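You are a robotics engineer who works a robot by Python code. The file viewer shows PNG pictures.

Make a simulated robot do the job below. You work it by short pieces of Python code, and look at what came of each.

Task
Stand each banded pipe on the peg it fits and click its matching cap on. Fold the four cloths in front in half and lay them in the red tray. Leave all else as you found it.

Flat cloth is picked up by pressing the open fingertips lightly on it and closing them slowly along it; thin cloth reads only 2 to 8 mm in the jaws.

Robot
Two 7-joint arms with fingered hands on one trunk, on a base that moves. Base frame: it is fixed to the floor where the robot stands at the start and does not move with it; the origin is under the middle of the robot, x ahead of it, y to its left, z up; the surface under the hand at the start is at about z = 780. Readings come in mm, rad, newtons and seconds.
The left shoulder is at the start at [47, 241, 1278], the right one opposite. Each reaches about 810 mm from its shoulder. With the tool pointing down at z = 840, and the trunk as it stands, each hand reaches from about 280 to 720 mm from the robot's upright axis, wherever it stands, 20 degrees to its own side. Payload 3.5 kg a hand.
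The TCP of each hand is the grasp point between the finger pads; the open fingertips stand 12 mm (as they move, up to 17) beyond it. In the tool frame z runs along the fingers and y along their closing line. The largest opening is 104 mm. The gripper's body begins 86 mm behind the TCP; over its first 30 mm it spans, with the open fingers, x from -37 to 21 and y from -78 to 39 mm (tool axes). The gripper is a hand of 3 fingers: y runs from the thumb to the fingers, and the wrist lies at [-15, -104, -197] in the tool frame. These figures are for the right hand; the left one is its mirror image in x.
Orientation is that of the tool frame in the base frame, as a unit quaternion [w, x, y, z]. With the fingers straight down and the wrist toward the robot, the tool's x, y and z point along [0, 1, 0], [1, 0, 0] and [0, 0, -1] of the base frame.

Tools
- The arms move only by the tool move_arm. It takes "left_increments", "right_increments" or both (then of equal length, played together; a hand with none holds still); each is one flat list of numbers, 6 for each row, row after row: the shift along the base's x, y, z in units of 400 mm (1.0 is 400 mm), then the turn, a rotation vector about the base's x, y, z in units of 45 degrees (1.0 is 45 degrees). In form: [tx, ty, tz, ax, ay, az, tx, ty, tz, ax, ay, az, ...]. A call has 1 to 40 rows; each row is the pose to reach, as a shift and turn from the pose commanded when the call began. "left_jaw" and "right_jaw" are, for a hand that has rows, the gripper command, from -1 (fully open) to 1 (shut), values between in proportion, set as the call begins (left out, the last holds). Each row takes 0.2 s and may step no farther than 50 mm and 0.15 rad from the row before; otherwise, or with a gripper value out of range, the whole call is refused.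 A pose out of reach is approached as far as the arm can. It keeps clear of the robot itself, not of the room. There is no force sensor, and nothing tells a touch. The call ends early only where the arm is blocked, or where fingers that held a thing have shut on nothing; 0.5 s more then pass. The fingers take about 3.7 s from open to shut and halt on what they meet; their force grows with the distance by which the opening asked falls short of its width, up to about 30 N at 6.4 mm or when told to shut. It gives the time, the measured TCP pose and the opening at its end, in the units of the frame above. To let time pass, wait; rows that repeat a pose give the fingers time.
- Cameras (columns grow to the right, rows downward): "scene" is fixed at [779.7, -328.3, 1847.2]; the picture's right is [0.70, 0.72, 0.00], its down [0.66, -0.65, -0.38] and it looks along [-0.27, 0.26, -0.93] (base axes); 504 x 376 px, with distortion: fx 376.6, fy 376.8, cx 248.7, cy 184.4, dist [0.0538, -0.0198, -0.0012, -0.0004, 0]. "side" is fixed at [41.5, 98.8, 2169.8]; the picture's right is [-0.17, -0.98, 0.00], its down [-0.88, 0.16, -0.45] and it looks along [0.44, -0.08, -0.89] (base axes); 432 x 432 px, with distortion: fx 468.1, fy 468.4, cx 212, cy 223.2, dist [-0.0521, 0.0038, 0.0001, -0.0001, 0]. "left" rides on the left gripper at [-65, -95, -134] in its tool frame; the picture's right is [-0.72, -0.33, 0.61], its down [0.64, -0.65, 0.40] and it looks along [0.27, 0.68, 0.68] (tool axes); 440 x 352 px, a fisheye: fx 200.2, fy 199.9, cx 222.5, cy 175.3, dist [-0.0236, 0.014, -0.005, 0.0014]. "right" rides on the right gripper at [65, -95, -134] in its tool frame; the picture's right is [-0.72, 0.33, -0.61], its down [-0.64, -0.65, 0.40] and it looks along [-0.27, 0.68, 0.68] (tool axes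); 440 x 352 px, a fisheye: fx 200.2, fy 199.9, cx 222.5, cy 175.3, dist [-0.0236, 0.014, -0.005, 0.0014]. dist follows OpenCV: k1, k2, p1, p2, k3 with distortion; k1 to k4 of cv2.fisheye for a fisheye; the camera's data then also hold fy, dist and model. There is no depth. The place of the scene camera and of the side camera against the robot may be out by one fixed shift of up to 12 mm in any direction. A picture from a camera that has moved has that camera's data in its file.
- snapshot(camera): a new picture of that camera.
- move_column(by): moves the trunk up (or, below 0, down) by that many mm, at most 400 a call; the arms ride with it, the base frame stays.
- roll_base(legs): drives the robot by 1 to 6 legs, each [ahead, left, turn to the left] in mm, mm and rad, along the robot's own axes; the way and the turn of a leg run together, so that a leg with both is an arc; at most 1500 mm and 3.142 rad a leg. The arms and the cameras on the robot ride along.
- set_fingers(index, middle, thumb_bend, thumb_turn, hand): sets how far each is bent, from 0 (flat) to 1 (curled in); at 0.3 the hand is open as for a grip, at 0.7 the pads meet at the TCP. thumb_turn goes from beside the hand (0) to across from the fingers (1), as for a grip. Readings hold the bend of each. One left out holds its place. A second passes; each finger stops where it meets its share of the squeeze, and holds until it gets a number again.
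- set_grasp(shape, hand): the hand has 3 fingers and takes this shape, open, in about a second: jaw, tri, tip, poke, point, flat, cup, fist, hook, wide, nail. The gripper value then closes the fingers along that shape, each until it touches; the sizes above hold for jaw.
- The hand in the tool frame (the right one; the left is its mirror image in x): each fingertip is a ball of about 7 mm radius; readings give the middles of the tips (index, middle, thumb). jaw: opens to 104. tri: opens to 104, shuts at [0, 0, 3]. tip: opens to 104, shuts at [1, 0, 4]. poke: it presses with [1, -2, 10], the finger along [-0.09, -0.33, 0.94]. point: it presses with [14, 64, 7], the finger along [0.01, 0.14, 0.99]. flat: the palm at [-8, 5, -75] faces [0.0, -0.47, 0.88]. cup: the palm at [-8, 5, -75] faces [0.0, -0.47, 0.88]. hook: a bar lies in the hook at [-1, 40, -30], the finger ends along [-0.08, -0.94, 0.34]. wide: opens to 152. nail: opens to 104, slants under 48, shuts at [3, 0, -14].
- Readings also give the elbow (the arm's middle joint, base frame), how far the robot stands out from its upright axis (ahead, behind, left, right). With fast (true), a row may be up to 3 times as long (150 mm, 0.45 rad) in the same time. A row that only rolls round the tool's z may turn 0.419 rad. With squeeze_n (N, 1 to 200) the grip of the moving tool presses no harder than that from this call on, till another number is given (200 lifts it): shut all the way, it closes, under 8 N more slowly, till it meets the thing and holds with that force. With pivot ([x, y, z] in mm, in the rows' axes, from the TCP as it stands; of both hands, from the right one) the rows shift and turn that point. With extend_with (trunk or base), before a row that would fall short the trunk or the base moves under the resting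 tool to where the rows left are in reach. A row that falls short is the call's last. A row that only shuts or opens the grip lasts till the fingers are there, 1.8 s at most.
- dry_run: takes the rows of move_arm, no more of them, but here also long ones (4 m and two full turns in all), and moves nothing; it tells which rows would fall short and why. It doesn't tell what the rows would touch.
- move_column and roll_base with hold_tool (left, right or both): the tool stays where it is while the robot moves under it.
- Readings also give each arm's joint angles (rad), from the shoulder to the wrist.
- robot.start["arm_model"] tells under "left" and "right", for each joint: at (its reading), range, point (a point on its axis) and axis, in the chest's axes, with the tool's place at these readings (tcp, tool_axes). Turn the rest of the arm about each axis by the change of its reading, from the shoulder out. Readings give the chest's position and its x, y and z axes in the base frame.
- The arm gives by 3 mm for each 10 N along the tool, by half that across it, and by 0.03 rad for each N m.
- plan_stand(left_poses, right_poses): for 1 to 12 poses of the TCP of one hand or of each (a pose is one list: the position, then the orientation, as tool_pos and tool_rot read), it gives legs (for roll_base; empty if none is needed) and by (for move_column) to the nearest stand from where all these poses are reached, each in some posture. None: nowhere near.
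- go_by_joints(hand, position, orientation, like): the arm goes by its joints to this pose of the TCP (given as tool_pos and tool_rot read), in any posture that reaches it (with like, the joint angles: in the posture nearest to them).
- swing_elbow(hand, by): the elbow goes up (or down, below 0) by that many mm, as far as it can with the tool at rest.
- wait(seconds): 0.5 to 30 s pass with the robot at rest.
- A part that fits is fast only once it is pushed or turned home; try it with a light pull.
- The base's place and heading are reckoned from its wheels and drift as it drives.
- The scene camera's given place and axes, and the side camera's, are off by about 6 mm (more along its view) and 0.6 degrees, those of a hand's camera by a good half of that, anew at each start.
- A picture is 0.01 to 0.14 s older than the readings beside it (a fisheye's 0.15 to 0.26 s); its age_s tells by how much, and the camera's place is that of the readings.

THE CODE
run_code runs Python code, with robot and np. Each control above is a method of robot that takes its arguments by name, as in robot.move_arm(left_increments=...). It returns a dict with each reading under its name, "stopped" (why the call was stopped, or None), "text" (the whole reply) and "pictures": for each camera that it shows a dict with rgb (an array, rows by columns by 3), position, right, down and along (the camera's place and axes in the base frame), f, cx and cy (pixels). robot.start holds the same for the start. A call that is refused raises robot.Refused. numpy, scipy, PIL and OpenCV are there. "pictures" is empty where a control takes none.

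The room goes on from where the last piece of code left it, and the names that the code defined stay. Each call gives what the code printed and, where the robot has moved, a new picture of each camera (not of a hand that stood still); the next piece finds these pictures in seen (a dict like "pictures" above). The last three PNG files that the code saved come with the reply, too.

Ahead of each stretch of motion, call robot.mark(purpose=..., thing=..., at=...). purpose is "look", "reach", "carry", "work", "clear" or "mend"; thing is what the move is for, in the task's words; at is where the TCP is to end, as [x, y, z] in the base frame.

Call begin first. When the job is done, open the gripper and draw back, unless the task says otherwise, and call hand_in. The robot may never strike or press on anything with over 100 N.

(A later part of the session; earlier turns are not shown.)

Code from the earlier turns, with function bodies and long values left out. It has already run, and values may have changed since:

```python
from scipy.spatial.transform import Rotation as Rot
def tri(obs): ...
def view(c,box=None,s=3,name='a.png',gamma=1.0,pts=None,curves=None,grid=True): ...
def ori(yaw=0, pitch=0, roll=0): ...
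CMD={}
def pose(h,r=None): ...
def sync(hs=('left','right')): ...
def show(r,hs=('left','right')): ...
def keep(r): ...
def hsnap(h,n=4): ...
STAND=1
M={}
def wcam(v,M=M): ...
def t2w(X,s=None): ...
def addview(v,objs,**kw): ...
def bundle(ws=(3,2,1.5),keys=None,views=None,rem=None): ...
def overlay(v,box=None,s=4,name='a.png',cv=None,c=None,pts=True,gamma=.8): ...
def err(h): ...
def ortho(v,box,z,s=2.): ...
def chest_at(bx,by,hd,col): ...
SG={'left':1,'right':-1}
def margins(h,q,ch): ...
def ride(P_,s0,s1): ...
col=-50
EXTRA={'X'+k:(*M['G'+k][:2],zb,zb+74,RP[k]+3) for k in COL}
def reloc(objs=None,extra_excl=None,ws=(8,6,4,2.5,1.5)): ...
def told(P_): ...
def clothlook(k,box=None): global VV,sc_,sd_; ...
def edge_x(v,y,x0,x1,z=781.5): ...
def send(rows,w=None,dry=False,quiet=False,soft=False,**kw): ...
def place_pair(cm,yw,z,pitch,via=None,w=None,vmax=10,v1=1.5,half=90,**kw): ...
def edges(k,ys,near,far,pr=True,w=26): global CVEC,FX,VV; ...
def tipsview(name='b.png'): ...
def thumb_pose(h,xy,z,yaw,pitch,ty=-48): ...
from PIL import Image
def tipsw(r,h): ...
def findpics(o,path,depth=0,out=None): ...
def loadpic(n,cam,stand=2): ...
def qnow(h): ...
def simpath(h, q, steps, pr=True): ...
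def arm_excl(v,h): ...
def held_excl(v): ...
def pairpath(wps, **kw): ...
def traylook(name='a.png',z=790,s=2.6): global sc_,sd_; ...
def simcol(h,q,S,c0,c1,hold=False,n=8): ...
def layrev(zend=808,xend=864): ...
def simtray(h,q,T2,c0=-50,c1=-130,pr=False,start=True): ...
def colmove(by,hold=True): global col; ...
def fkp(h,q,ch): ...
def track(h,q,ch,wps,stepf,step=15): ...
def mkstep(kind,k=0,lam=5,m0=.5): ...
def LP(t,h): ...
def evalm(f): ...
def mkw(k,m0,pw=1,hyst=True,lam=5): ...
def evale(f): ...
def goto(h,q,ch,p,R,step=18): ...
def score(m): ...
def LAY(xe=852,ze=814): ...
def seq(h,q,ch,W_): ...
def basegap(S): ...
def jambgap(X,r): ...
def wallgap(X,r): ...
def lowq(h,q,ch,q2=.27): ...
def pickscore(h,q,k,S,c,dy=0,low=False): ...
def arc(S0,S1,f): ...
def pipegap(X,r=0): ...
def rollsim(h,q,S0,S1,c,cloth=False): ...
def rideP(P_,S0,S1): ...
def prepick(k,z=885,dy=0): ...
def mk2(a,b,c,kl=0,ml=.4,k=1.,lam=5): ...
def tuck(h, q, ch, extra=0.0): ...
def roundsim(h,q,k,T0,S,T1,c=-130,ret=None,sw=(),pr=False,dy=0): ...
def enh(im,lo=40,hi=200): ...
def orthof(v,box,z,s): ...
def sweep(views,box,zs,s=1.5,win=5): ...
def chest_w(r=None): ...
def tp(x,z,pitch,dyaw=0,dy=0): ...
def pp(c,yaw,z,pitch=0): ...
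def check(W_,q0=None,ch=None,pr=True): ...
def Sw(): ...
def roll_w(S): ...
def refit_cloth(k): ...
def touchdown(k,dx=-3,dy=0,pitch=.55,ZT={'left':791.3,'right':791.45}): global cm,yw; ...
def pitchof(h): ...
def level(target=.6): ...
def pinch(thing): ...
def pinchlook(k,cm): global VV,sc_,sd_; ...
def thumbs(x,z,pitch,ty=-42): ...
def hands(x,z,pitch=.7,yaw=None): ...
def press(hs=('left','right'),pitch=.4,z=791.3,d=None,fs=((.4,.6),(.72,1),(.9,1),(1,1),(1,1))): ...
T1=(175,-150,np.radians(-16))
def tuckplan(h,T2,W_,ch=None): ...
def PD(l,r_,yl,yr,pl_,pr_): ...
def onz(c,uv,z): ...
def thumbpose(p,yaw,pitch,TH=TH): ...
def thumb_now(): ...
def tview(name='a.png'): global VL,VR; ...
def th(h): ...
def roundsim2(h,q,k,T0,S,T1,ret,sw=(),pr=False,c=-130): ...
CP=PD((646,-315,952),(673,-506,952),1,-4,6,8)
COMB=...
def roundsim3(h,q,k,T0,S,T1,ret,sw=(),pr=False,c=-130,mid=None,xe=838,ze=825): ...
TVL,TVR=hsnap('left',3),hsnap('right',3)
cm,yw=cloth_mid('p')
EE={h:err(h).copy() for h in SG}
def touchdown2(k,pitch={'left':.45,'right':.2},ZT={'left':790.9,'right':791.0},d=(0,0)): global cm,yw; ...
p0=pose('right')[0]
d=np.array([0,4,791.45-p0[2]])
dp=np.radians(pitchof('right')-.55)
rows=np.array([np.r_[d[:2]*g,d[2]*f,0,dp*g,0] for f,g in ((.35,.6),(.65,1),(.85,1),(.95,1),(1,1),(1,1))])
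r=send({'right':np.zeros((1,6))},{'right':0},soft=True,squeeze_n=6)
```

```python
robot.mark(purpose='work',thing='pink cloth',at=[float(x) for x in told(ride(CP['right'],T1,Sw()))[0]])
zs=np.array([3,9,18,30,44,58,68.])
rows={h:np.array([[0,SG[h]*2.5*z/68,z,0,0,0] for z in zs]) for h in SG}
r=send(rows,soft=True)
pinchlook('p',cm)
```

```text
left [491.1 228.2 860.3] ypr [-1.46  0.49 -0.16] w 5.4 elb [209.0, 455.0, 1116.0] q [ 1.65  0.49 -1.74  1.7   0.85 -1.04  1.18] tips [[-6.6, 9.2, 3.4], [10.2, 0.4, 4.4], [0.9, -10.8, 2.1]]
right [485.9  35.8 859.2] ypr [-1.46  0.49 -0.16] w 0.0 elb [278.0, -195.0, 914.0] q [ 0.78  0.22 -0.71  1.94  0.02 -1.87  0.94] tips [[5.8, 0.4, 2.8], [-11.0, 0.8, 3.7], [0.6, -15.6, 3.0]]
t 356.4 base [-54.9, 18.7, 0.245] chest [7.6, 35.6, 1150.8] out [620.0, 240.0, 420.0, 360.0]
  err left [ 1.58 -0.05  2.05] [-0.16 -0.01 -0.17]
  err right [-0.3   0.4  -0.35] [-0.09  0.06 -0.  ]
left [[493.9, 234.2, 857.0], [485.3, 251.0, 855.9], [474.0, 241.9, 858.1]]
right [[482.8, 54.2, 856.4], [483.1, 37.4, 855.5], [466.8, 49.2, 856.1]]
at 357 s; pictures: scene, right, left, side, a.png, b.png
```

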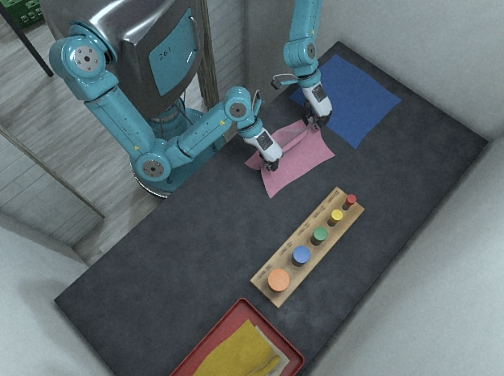

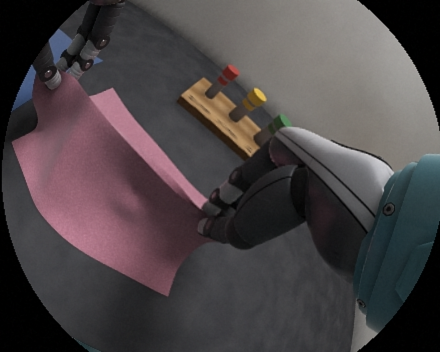

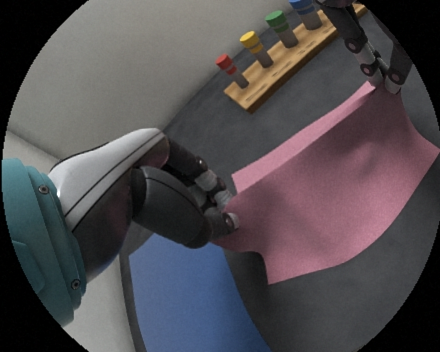

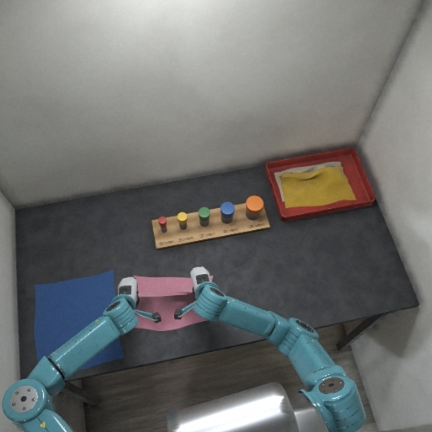

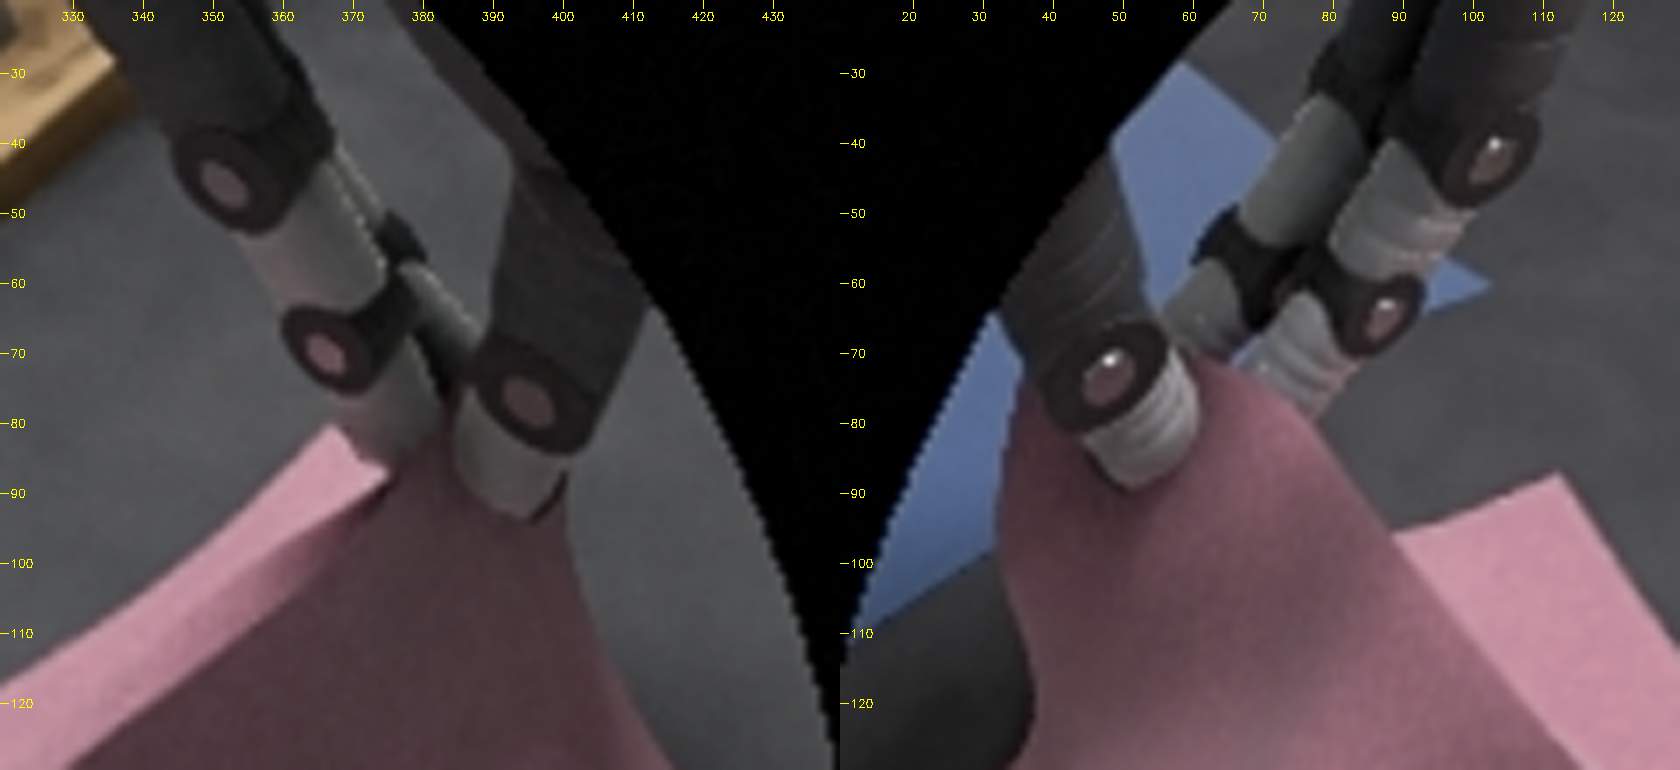

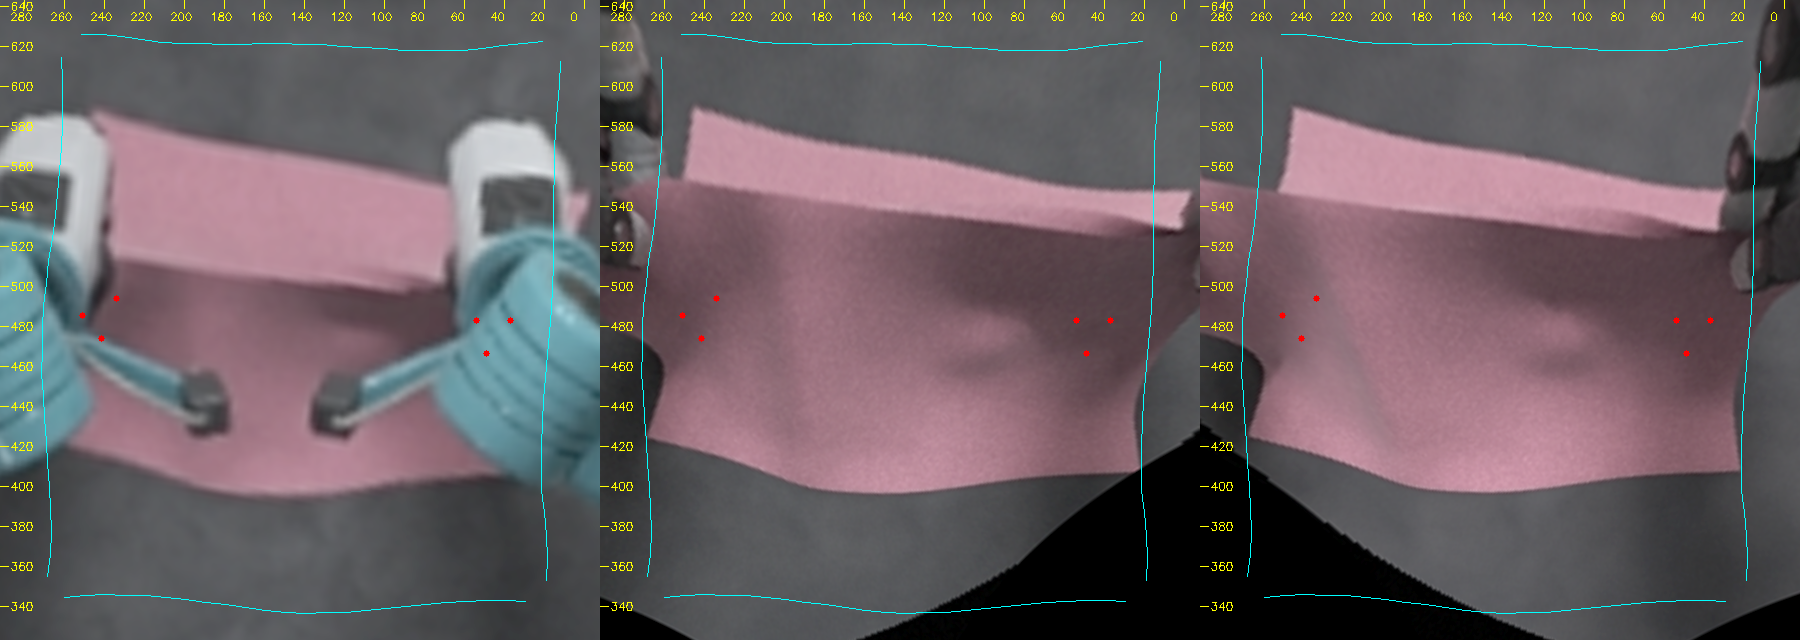

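```python
L_=rideP(CP,T1,Sw());print({h:L_[h][0].round() for h in SG})
c0={h:(t2w(CMD[h][0]),None) for h in SG}
mid={h:(np.r_[c0[h][0][:2]*.8+L_[h][0][:2]*.2,925],ori(-.5*.8+.2*(np.degrees(Sw()[2]-T1[2])+(1 if h=='left' else -4)),3)) for h in SG}
s,q_=check([mid,L_]);print(s)
if s>15:
    robot.mark(purpose='carry',thing='pink cloth',at=[float(x) for x in told(L_['right'])[0]])
    r=pairpath([mid,L_],vmax=20,v0=10,v1=5,blend=25,soft=True)
    print(np.linalg.norm(pose('left')[0]-pose('right')[0]))
    tuckplan('right',T1,COMB+LAY(838,825)[3:])
```

```text
{'left': array([431., 123., 952.]), 'right': array([552., -27., 952.])}
  chk left 50 {'wall': 85.96, 'body': 114.51, 'joint': 0.2, 'q2': 0.05, 'q4': 1.77, 'ez': 313.21} q [ 1.79  0.05 -1.64  1.77  0.91 -1.81  1.96]
  chk right 11 {'wall': 258.21, 'body': 144.14, 'joint': 0.07, 'q2': 0.28, 'q4': 2.02, 'ez': 95.89} q [ 0.89  0.55 -0.44  1.98  0.59 -1.57  0.43]
11.478909667963286
at 357 s; pictures: none, as the robot has not moved
```

```python
mid={h:(np.r_[c0[h][0][:2]*.72+L_[h][0][:2]*.28,925],ori(-.5*.72+.28*(np.degrees(Sw()[2]-T1[2])+(1 if h=='left' else -4)),6)) for h in SG}
s,q_=check([mid,L_]);print(s)
if s>12:
    robot.mark(purpose='carry',thing='pink cloth',at=[float(x) for x in told(L_['right'])[0]])
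    r=pairpath([mid,L_],vmax=20,v0=10,v1=5,blend=25,soft=True)
    print(np.linalg.norm(pose('left')[0]-pose('right')[0]))
    tuckplan('right',T1,COMB+LAY(838,825)[3:])
```

```text
chk left 46 {'wall': 85.96, 'body': 114.51, 'joint': 0.18, 'q2': 0.05, 'q4': 1.77, 'ez': 308.27} q [ 1.77  0.05 -1.63  1.77  0.89 -1.82  1.94]
  chk right 31 {'wall': 258.21, 'body': 137.17, 'joint': 0.13, 'q2': 0.28, 'q4': 2.0, 'ez': 80.64} q [ 0.89  0.55 -0.44  1.98  0.59 -1.57  0.43]
30.8097501241504
left [437.6 111.6 954.1] ypr [30.97  6.47 -0.03] w 5.2 elb [265.0, 334.0, 1150.0] q [ 1.76  0.05 -1.61  1.76  0.87 -1.83  1.93] tips [[-6.6, 9.2, 3.4], [10.2, 0.4, 4.4], [-1.1, -10.5, 2.0]]
right [553.9 -40.  951.5] ypr [25.91  8.05 -0.1 ] w 0.0 elb [304.0, -281.0, 958.0] q [ 0.87  0.51 -0.4   1.98  0.56 -1.6   0.39] tips [[5.8, 0.4, 2.8], [-11.0, 0.8, 3.7], [0.6, -15.6, 3.0]]
t 359.6 base [-54.9, 18.7, 0.245] chest [7.4, 35.8, 1151.0] out [620.0, 240.0, 300.0, 450.0]
  err left [2.12 0.2  2.1 ] [ 0.22 -0.42 -0.05]
  err right [-0.49  0.49 -0.5 ] [-0.07 -0.09 -0.11]
191.08901067303685
[ 0.87  0.51 -0.4   1.98] [-0. -0.  0.] -39 -37
[ 0.85  0.47 -0.36  1.98] [-3.  9. -7.] -30 -28
[ 0.84  0.43 -0.32  1.98] [ -5.  19. -13.] -20 -18
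[ 0.82  0.39 -0.28  1.98] [ -8.  30. -19.] -10 -8
[ 0.81  0.35 -0.25  1.98] [-11.  40. -24.] 0 2
[ 0.8   0.31 -0.21  1.98] [-14.  51. -29.] 11 13
[ 0.79  0.26 -0.18  1.98] [-17.  62. -33.] 22 22
[ 0.78  0.22 -0.14  1.98] [-20.  73. -37.] 33 22
[ 0.78  0.18 -0.11  1.98] [-23.  85. -40.] 42 22
[ 0.77  0.14 -0.08  1.98] [-26.  96. -42.] 42 22
[ 0.77  0.09 -0.05  1.98] [-28. 108. -43.] 42 22
[ 0.77  0.05 -0.01  1.98] [-31. 120. -44.] 42 22
[0.77 0.01 0.02 1.98] [-34. 131. -45.] 39 22
at 360 s; pictures: scene, right, left, side
```

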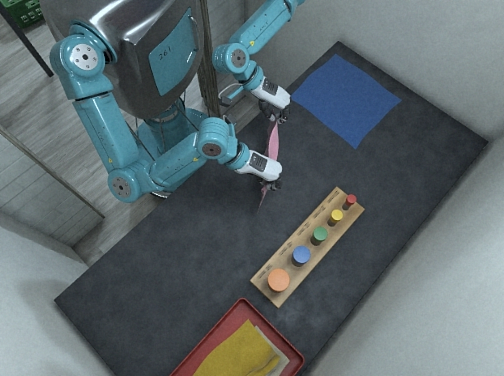

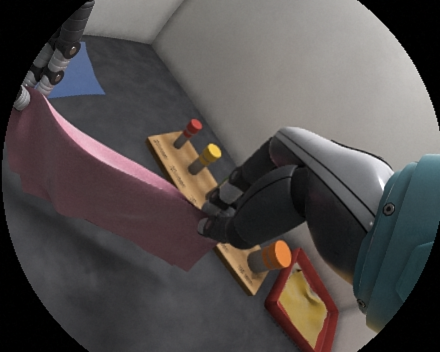

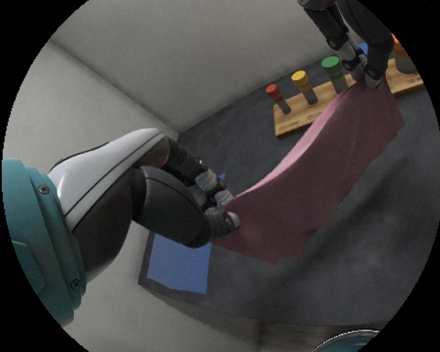

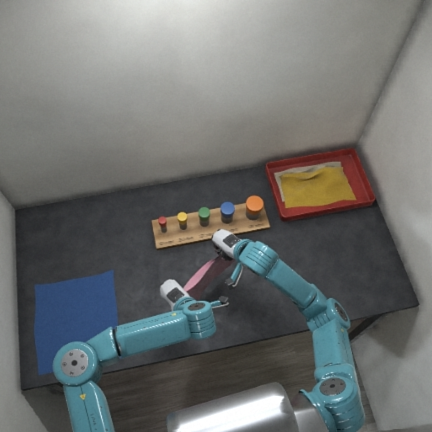

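```python
r=keep(robot.swing_elbow(hand='right',by=-42));show(r);sync(('right',))
for h in SG:
    s,m=rollsim(h,qnow(h),Sw(),T1,col,True);print(h,round(s,1),{k:round(float(v),1) for k,v in m.items()},qnow(h).round(2))
print(check(COMB+LAY(838,825)[3:],None,chest_at(*T1,col))[0])
VL,VR=hsnap('left',3),hsnap('right',3);VL.update(cam='left',stand=STAND);VR.update(cam='right',stand=STAND)
Image.fromarray(np.hstack([view(VL,(190,50,420,290),4,None,.7),view(VR,(0,50,230,290),4,None,.7)])).save('a.png')
```

```text
left [437.7 112.  954.1] ypr [30.97  6.47 -0.03] w 5.2 elb [265.0, 334.0, 1150.0] q [ 1.76  0.05 -1.61  1.76  0.87 -1.84  1.93] tips [[-6.6, 9.2, 3.4], [10.2, 0.4, 4.4], [-1.1, -10.5, 2.0]]
right [554.  -40.2 951.8] ypr [25.8   8.08  0.06] w 0.0 elb [288.0, -215.0, 923.0] q [ 0.79  0.25 -0.16  1.98  0.36 -1.73  0.13] tips [[5.8, 0.4, 2.8], [-11.0, 0.8, 3.7], [0.6, -15.6, 3.0]]
t 363.2 base [-54.9, 18.7, 0.245] chest [7.6, 36.0, 1150.6] out [620.0, 240.0, 300.0, 370.0]
left 42.3 {'wall': 87.7, 'body': 115.4, 'joint': 0.2, 'q2': 0.1, 'q4': 1.8, 'ez': 303.8, 'pipe': 202.4, 'hand': 422.0, 'base': 139.9} [ 1.76  0.05 -1.61  1.76  0.87 -1.84  1.93]
right 25.3 {'wall': 30.3, 'body': 154.4, 'joint': 0.3, 'q2': 0.2, 'q4': 2.0, 'ez': 77.3, 'pipe': 224.2, 'hand': 46.7, 'base': 194.7} [ 0.79  0.25 -0.16  1.98  0.36 -1.73  0.13]
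  chk left 30 {'wall': 248.93, 'body': 146.48, 'joint': 0.37, 'q2': -0.03, 'q4': 0.99, 'ez': 246.99} q [ 1.6  -0.03 -1.9   0.99  0.7  -1.18  1.72]
  chk right 22 {'wall': 26.51, 'body': 156.25, 'joint': 0.53, 'q2': 0.13, 'q4': 0.93, 'ez': 128.91} q [ 1.05  0.13 -0.36  0.93  0.46 -0.9  -0.13]
21.511196990767587
at 366 s; pictures: scene, side, a.png
```

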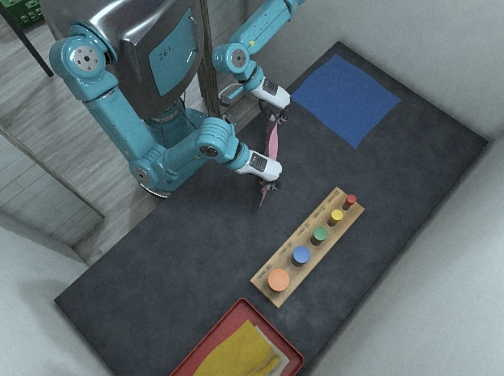

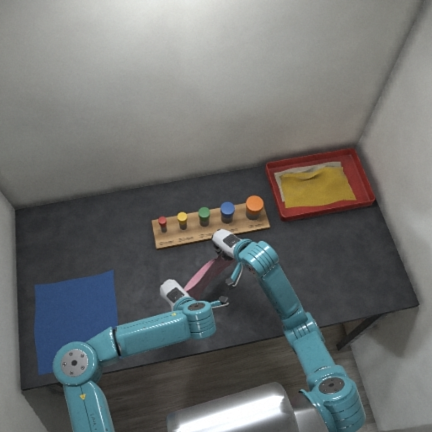

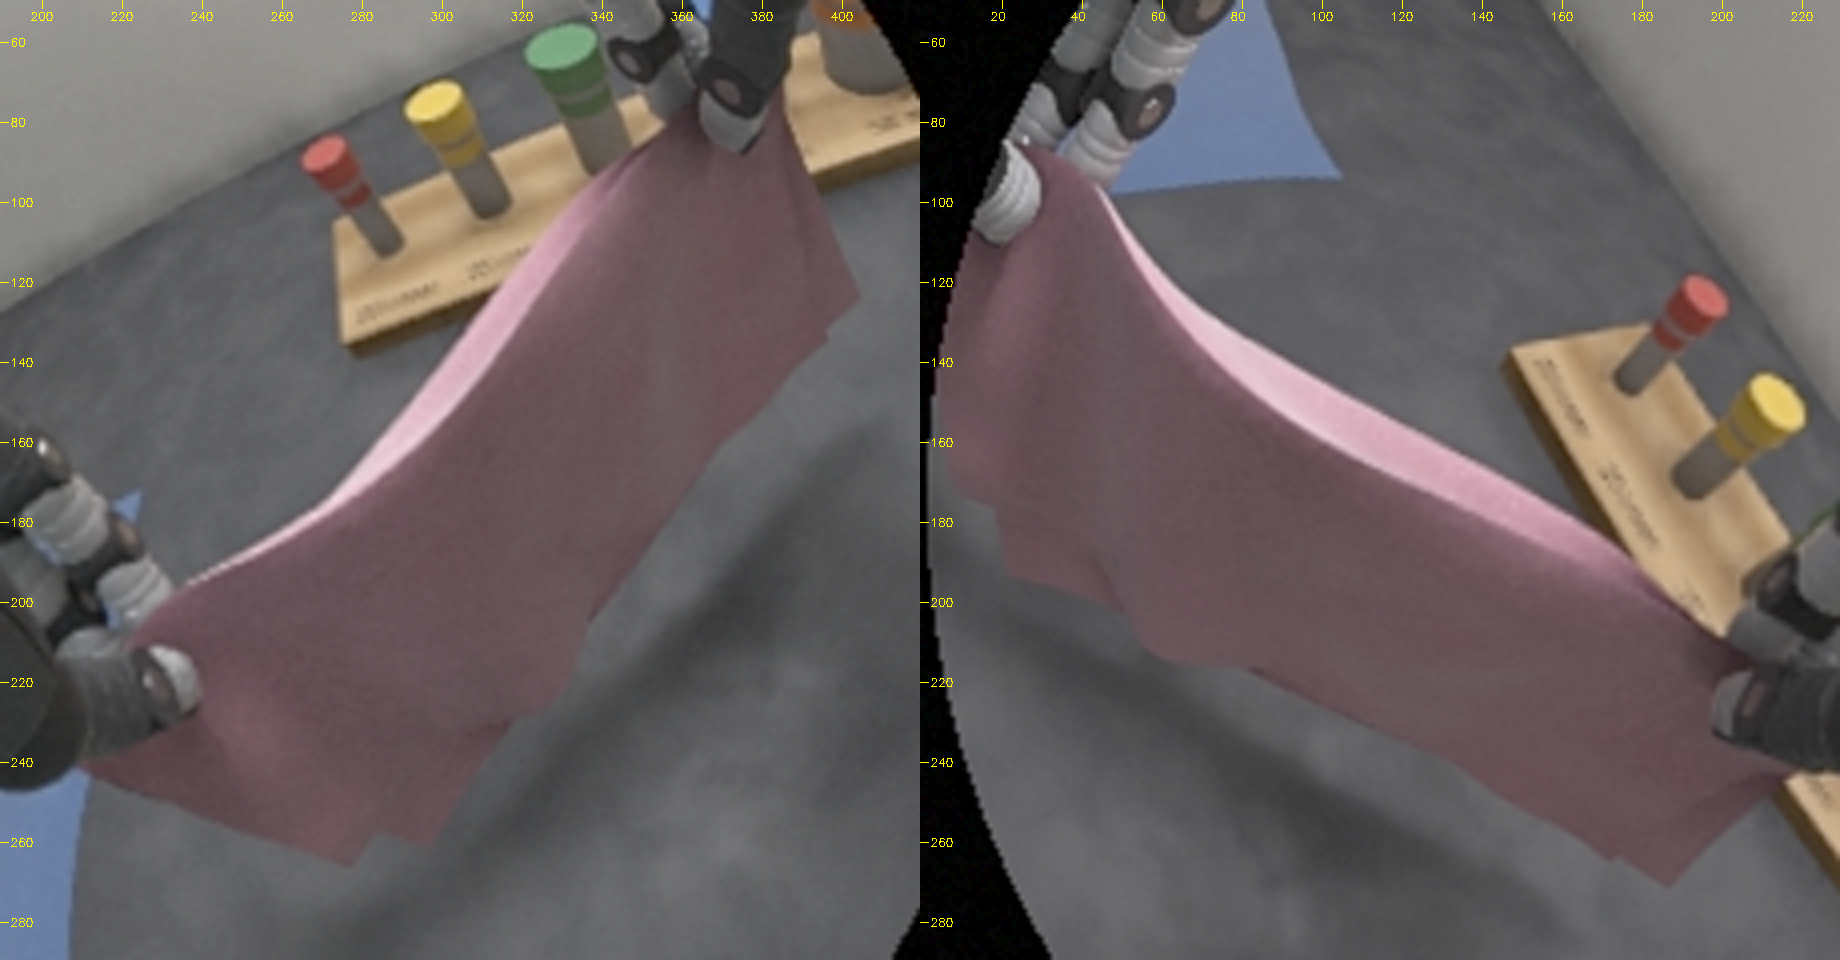

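```python
cL,cR=wcam(VL),wcam(VR);S_=Sw()
def toT(X): return ride((X,Rot.identity()),S_,T1)[0].round(0)
for nm,a,b in(('nearL',(277,266),(8,170)),('farL',(297,261),(22,194)),('R1',(404,123),(187,271)),('R2',(396,134),(172,265))):
    print(nm,toT(tri([(cL,a),(cR,b)])))
print([toT(t2w(pose(h)[0])) for h in SG])
robot.mark(purpose='carry',thing='pink cloth',at=[float(x) for x in told(tp(838,825,12)['right'])[0]])
r=roll_w(T1)
out=reloc(['board'],held_excl)
print(Sw(),[ (h,t2w(pose(h)[0]).round(1)) for h in SG])
for h in SG: print(h,margins(h,qnow(h),chest_w()))
```

```text
nearL [ 620. -297.  845.]
farL [ 623. -312.  801.]
R1 [ 658. -555.  837.]
R2 [ 657. -533.  835.]
[array([ 648., -316.,  954.]), array([ 673., -506.,  952.])]
leg [ 237.76 -173.24   -0.54]
left [ 648.5 -318.4  953.8] ypr [ 1.46  6.4  -0.  ] w 5.2 elb [608.0, -40.0, 1150.0] q [ 1.76  0.05 -1.61  1.76  0.87 -1.83  1.93] tips [[-6.6, 9.2, 3.4], [10.2, 0.4, 4.4], [-1.1, -10.5, 2.0]]
right [ 674.9 -507.9  951.4] ypr [-3.74  8.03  0.02] w 0.0 elb [357.0, -529.0, 923.0] q [ 0.79  0.25 -0.17  1.98  0.36 -1.73  0.13] tips [[5.8, 0.4, 2.8], [-11.0, 0.8, 3.7], [0.6, -15.6, 3.0]]
t 369.5 base [177.9, -156.6, -0.269] chest [236.8, -172.8, 1150.6] out [620.0, 240.0, 300.0, 370.0]
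Traceback (most recent call last):
  File "code193", line 9, in <module>
    out=reloc(['board'],held_excl)
  File "code57", line 7, in reloc
    d='d%d'%STAND;bundle(ws[:-1],keys=[d],views=list(out.values()));sd=bundle(ws[-1:],keys=[d]+['v%d'%v['id'] for v in out.values()],views=list(out.values()))
                  ~~~~~~^^^^^^^^^^^^^^^^^^^^^^^^^^^^^^^^^^^^^^^^^^^
  File "code9", line 136, in bundle
    for v in (rem or views): remeasure(v,w)
                             ~~~~~~~~~^^^^^
  File "code9", line 130, in remeasure
    v['E']=measure(v,w); v['Ec']=[np.concatenate([e[i] for e in v['E'].values()]) for i in(1,2,3,4)]
                                  ~~~~~~~~~~~~~~^^^^^^^^^^^^^^^^^^^^^^^^^^^^^^^^^
ValueError: need at least one array to concatenate
at 373 s; pictures: scene, right, left, side
```

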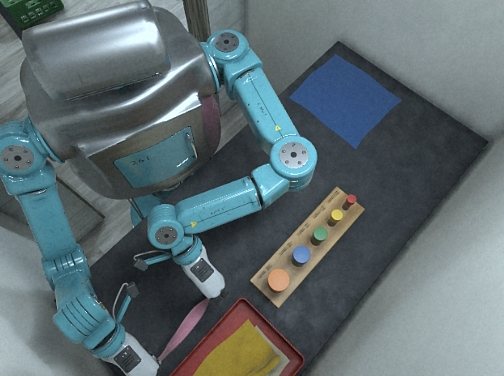

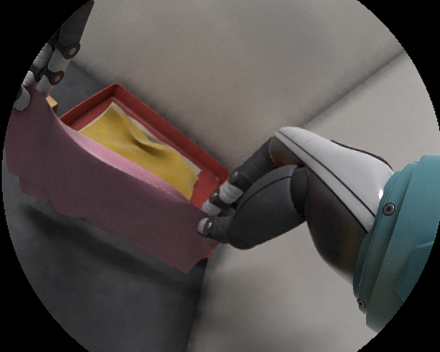

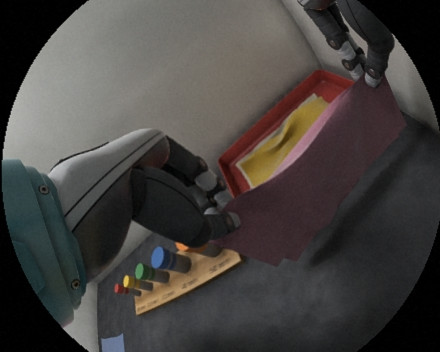

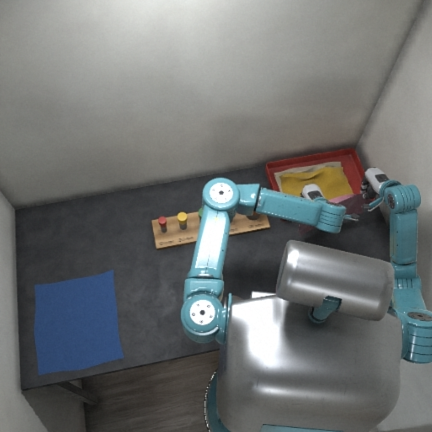

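```python
def relocL(objs=['board'],ws=(8,6,4,2.5,1.5)):
    v=hsnap('left',3);addview(v,objs,excl=arm_excl(v,'right')+held_excl(v),extra=dict(EXTRA))
    d='d%d'%STAND;bundle(ws[:-1],keys=[d],views=[v]);sd=bundle(ws[-1:],keys=[d],views=[v]);print('drift',M[d]*[1,1,1000],sd[d]);return v
VL=relocL();VR=hsnap('right',3);VR.update(cam='right',stand=STAND)
print(Sw(),[ (h,t2w(pose(h)[0]).round(1)) for h in SG])
for h in SG: print(h,margins(h,qnow(h),chest_w()))
Image.fromarray(overlay(VL,None,2.5,None)).save('a.png')
Image.fromarray(np.hstack([ortho(v,(660,940,-610,-230),816,1.9) for v in (VL,VR,TVL,TVR)])).save('b.png')
```

```text
median res px [0.03]
median res px [0.01]
drift [-2.87 12.1   5.87] [0.29 1.3  0.  ]
(175.96199206883009, -147.5628666571593, -0.2644833340799408) [('left', array([ 647.5, -306.6,  953.8])), ('right', array([ 675. , -495.9,  951.4]))]
left {'wall': np.float64(265.68745581351436), 'body': np.float64(115.44482676779137), 'joint': np.float64(0.17313), 'q2': np.float64(0.051), 'q4': np.float64(1.765), 'ez': np.float64(304.8593614720419)}
right {'wall': np.float64(36.59337897145549), 'body': np.float64(154.51769823801163), 'joint': np.float64(0.2791300000000001), 'q2': np.float64(0.251), 'q4': np.float64(1.977), 'ez': np.float64(78.21533963518505)}
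at 375 s; pictures: a.png
```

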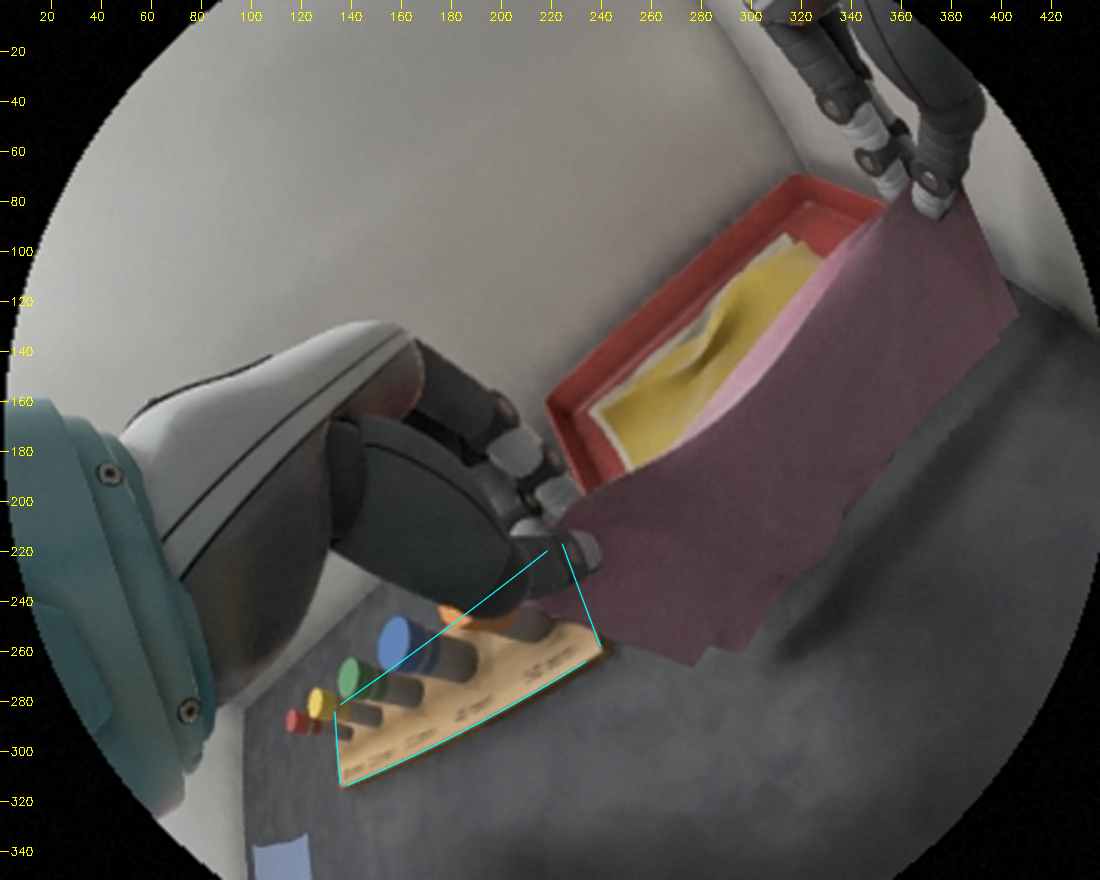

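```python
ims=[ortho(v,(680,940,-610,-230),816,2.2) for v in (VL,VR,TVL,TVR)]
Image.fromarray(np.vstack([np.hstack(ims[:2]),np.hstack(ims[2:])])).save('a.png')
```

```text
at 375 s; pictures: a.png
```

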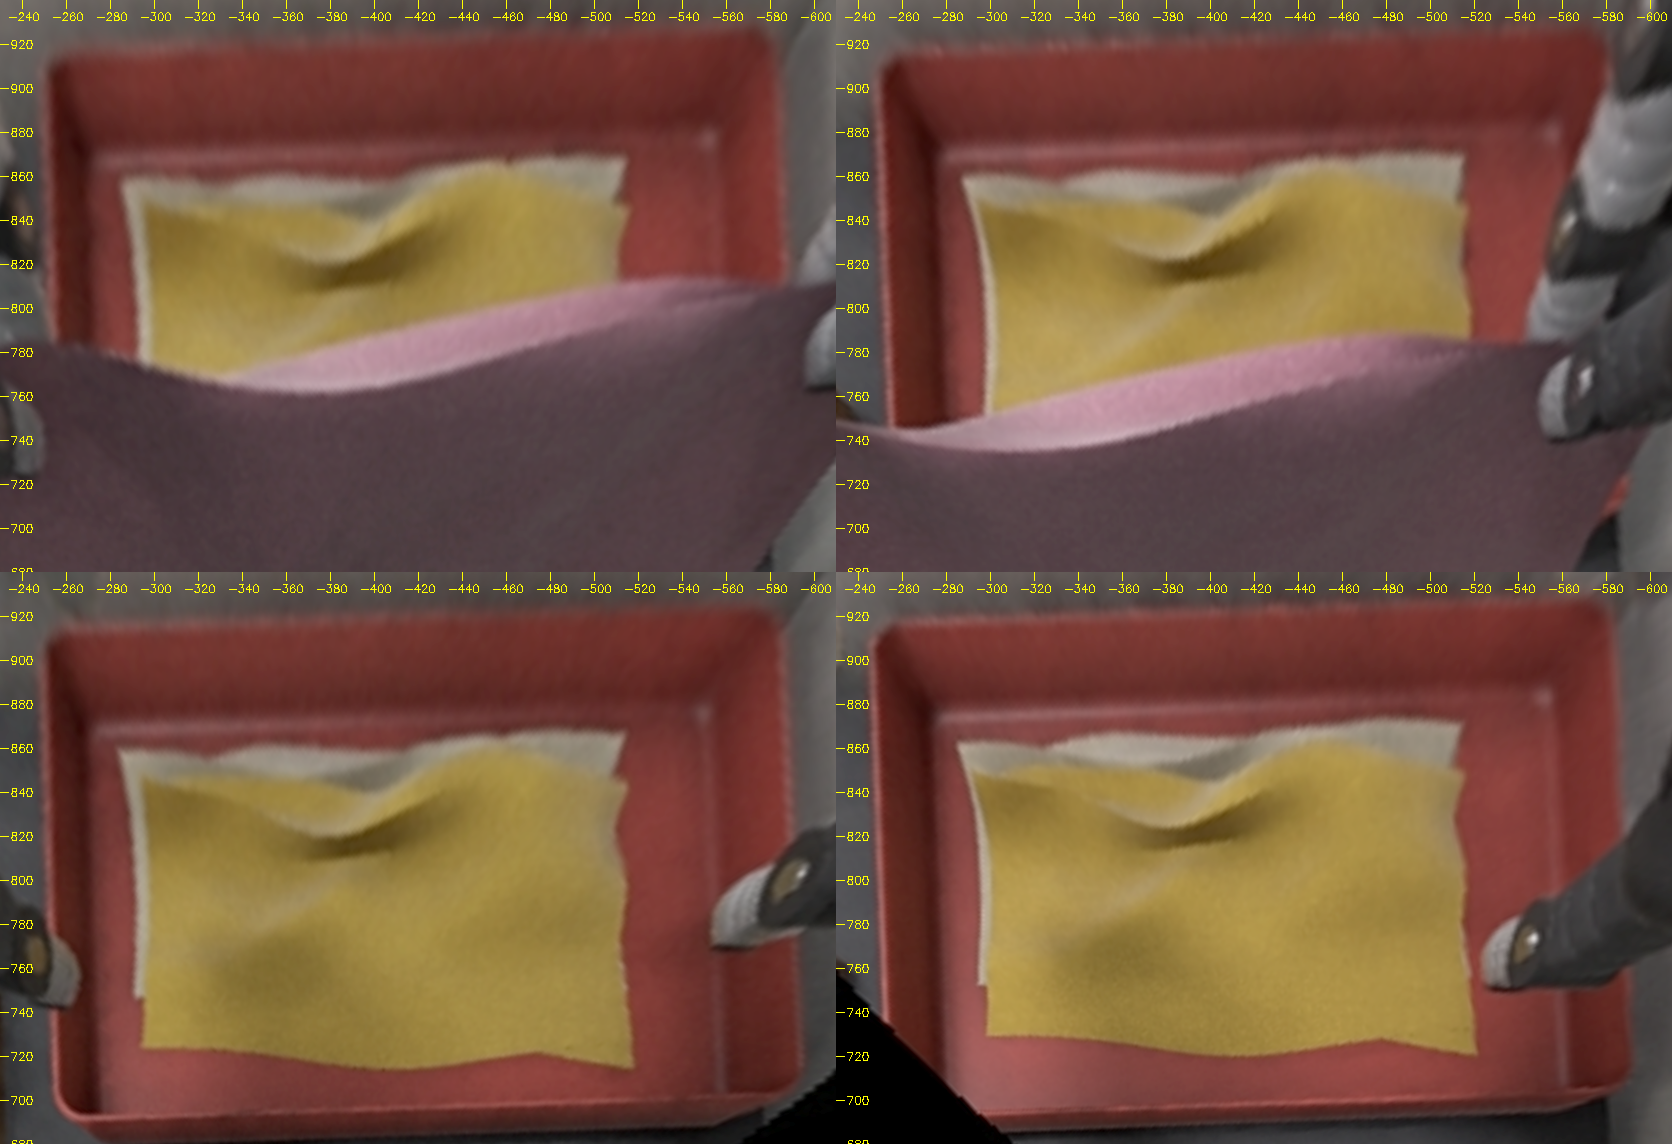

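```python
W_=[PD((656,-307,936),(680,-497,923),2,-3,6,8),PD((690,-306,912),(700,-499,903),1,-2,7,9),PD((742,-306,887),(735,-499,886),-1,-2,9,10),
    PD((803,-307,858),(780,-499,857),-4,-4,11,11),PD((838,-308,841),(810,-498,837),-6,-6,12,12),PD((860,-308,831),(830,-498,825),-7,-7,12,12)]
s,q_=check(W_);print(s)
if s>12:
    r=pairpath(W_,vmax=14,v0=8,v1=3,blend=14,soft=True)
    tview();traylook('b.png')
```

```text
chk left 38 {'wall': 277.62, 'body': 151.02, 'joint': 0.4, 'q2': 0.0, 'q4': 0.91, 'ez': 244.65} q [ 1.58  0.   -1.85  0.91  0.69 -0.99  1.5 ]
  chk right 33 {'wall': 38.3, 'body': 149.69, 'joint': 0.37, 'q2': 0.26, 'q4': 1.94, 'ez': 68.03} q [ 0.98  0.15 -0.41  1.09  0.26 -0.96  0.18]
33.29964594158844
left [ 860.5 -320.5  831.1] ypr [-7.37 12.02  0.29] w 5.2 elb [598.0, -49.0, 1082.0] q [ 1.55  0.01 -1.78  0.92  0.64 -1.01  1.47] tips [[-6.6, 9.2, 3.4], [10.2, 0.4, 4.4], [-1.1, -10.5, 2.0]]
right [ 829.7 -510.8  825. ] ypr [-6.98 11.89 -0.25] w 0.0 elb [408.0, -517.0, 964.0] q [ 1.01  0.2  -0.52  1.09  0.32 -0.94  0.25] tips [[5.8, 0.4, 2.8], [-11.0, 0.8, 3.7], [0.6, -15.6, 3.0]]
t 379.5 base [178.3, -157.0, -0.269] chest [236.9, -172.9, 1150.6] out [760.0, 240.0, 300.0, 360.0]
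  err left [-0.48  0.55  0.1 ] [ 0.28 -0.05  0.03]
  err right [-0.17  0.07  0.  ] [-0.23  0.14  0.3 ]
at 380 s; pictures: scene, right, left, side, a.png, b.png
```

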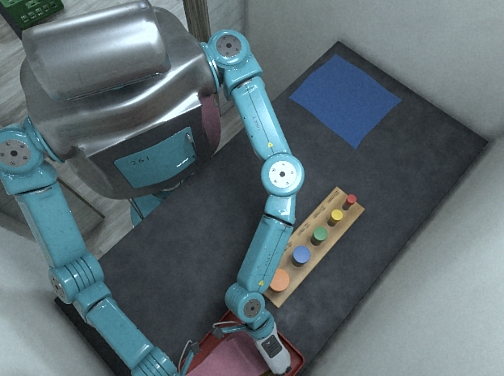

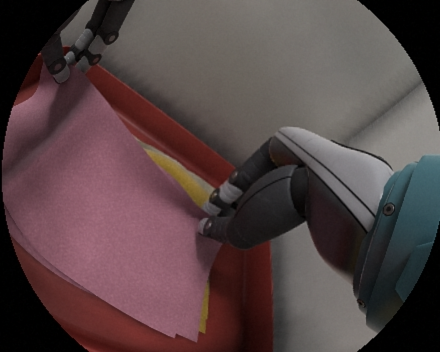

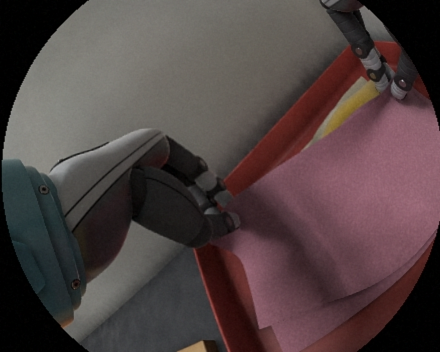

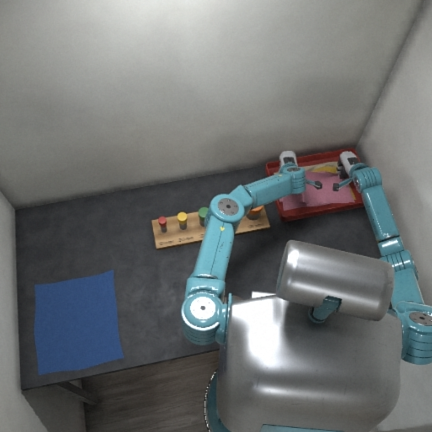

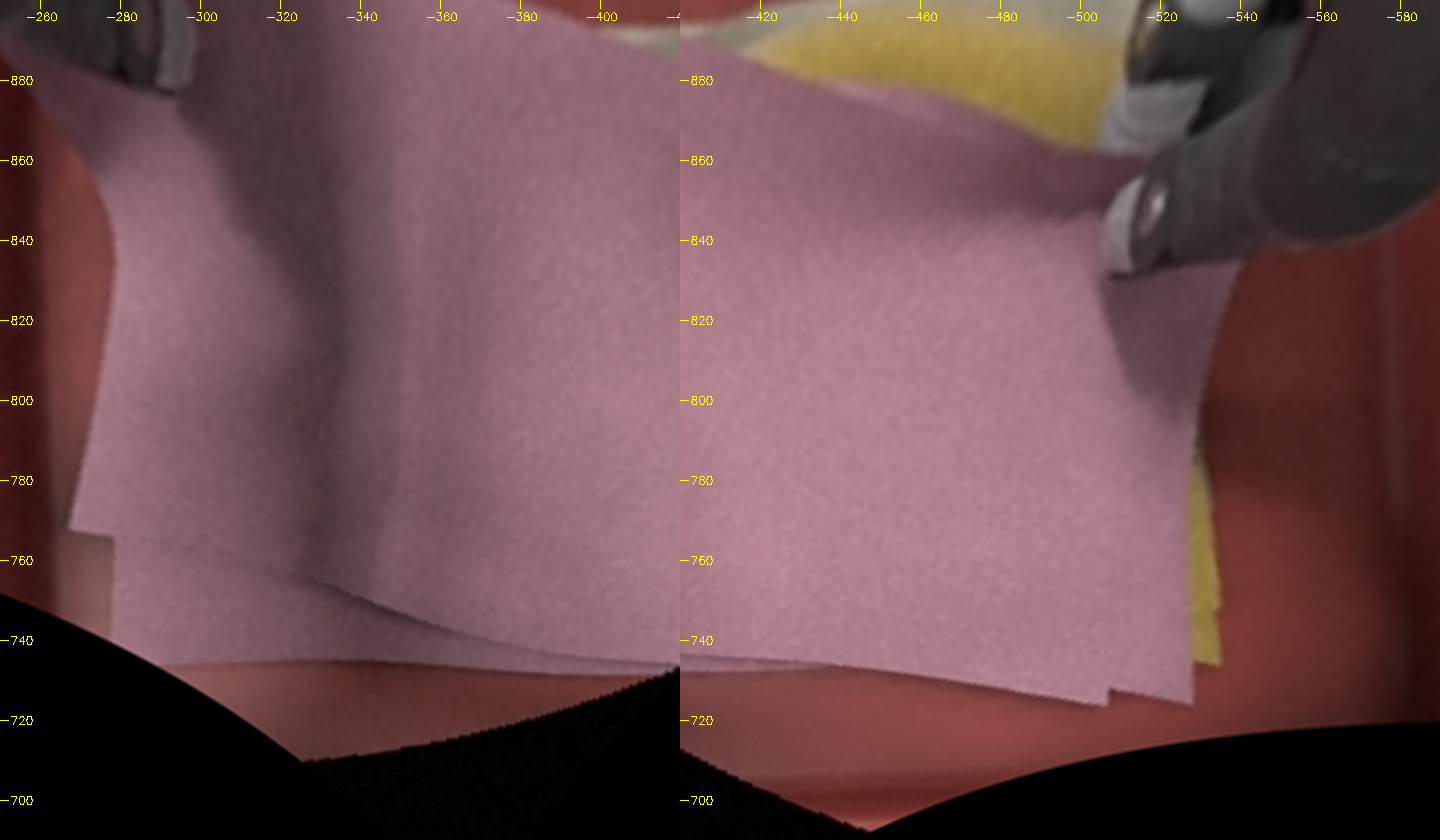

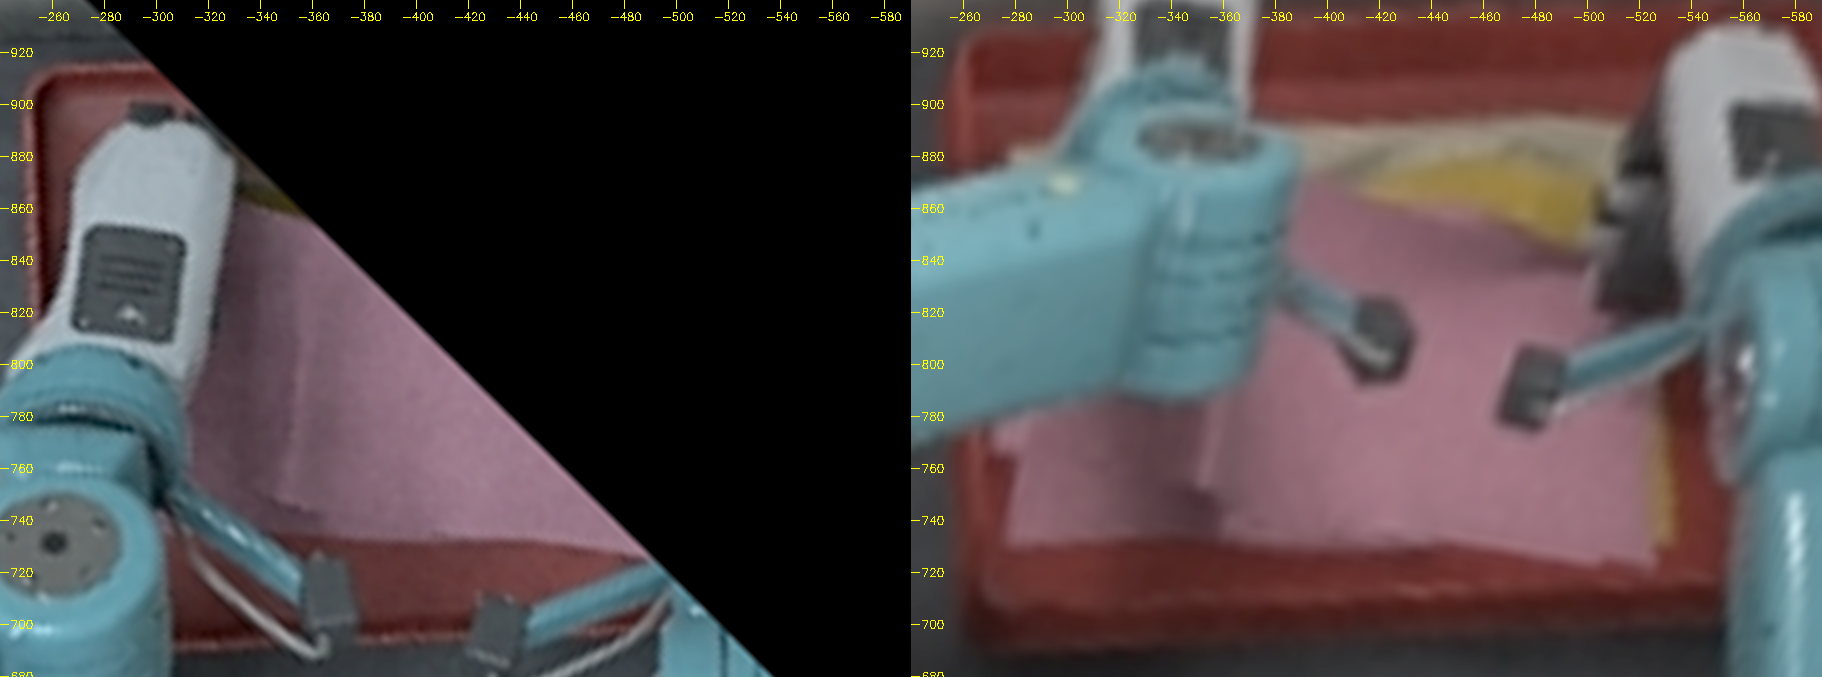

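```python
r=send({'left':np.array([[-3,0,-3,0,0,0],[-6,0,-5,0,0,0]]),'right':np.array([[1,-2,-1,0,0,0],[2,-4,-2,0,0,0]])},soft=True)
robot.mark(purpose='clear',thing='pink cloth',at=[float(x) for x in CMD['right'][0]+[0,0,45]])
r=send({h:np.zeros((1,6)) for h in SG},{h:32 for h in SG},soft=True)
Wu=[PD((853,-308,845),(831,-502,843),-7,-8,12,12),PD((846,-308,868),(826,-500,866),-6,-9,12,12)]
print(check(Wu)[0])
r=pairpath(Wu,vmax=18,v0=7,v1=6,blend=8,soft=True)
tview();traylook('b.png')
```

```text
left [ 854.3 -320.5  825.7] ypr [-7.36 11.94  0.2 ] w 5.2 elb [598.0, -47.0, 1079.0] q [ 1.54  0.02 -1.79  0.95  0.62 -1.03  1.49] tips [[-6.6, 9.2, 3.4], [10.2, 0.4, 4.4], [-1.1, -10.5, 2.0]]
right [ 831.7 -514.7  823.3] ypr [-6.99 11.8  -0.17] w 0.0 elb [410.0, -517.0, 966.0] q [ 1.02  0.2  -0.52  1.06  0.33 -0.93  0.24] tips [[5.8, 0.4, 2.8], [-11.0, 0.8, 3.7], [0.6, -15.6, 3.0]]
t 380.4 base [178.3, -157.0, -0.269] chest [236.9, -173.0, 1150.6] out [760.0, 240.0, 300.0, 360.0]
  err left [-0.68  0.55 -0.3 ] [0.2  0.03 0.02]
  err right [-0.17  0.17  0.3 ] [-0.14  0.22  0.31]
left [ 854.6 -319.8  825.7] ypr [-7.29 12.03  0.28] w 31.7 elb [598.0, -47.0, 1080.0] q [ 1.54  0.02 -1.79  0.95  0.62 -1.03  1.49] tips [[-5.9, 22.8, 4.7], [10.9, 23.2, 3.8], [0.1, -24.4, 2.6]]
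right [ 831.5 -515.5  823.2] ypr [-6.99 11.8  -0.17] w 31.3 elb [410.0, -517.0, 966.0] q [ 1.02  0.2  -0.52  1.06  0.33 -0.93  0.24] tips [[5.2, 23.5, 4.6], [-11.5, 23.2, 4.2], [-0.7, -23.9, 3.3]]
t 381.7 base [178.3, -157.0, -0.269] chest [236.9, -173.0, 1150.6] out [780.0, 240.0, 300.0, 360.0]
  err left [-0.38  1.25 -0.3 ] [ 0.27 -0.06  0.11]
  err right [-0.37 -0.63  0.2 ] [-0.14  0.22  0.31]
  chk left 47 {'wall': 277.89, 'body': 156.38, 'joint': 0.44, 'q2': 0.04, 'q4': 1.0, 'ez': 245.21} q [ 1.62  0.06 -1.76  1.07  0.66 -1.13  1.5 ]
  chk right 36 {'wall': 40.89, 'body': 166.66, 'joint': 0.61, 'q2': 0.21, 'q4': 1.2, 'ez': 125.88} q [ 1.03  0.21 -0.5   1.2   0.29 -1.08  0.31]
35.8860049084533
left [ 847.1 -320.3  868.4] ypr [-6.34 11.88 -0.16] w 31.9 elb [607.0, -36.0, 1105.0] q [ 1.63  0.06 -1.77  1.08  0.68 -1.13  1.51] tips [[-5.9, 22.8, 4.7], [10.9, 23.2, 3.8], [0.1, -24.4, 2.6]]
right [ 825.7 -512.9  866.8] ypr [-8.98 12.13  0.06] w 31.3 elb [411.0, -523.0, 970.0] q [ 1.03  0.22 -0.5   1.21  0.3  -1.08  0.3 ] tips [[5.2, 23.5, 4.6], [-11.5, 23.2, 4.2], [-0.7, -23.9, 3.3]]
t 383.1 base [178.2, -156.9, -0.269] chest [237.3, -173.1, 1149.6] out [780.0, 240.0, 300.0, 360.0]
  err left [0.12 0.67 0.4 ] [-0.14  0.13 -0.04]
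  err right [-0.16 -0.05  0.8 ] [ 0.03 -0.14  0.37]
at 383 s; pictures: scene, right, left, side, a.png, b.png
```

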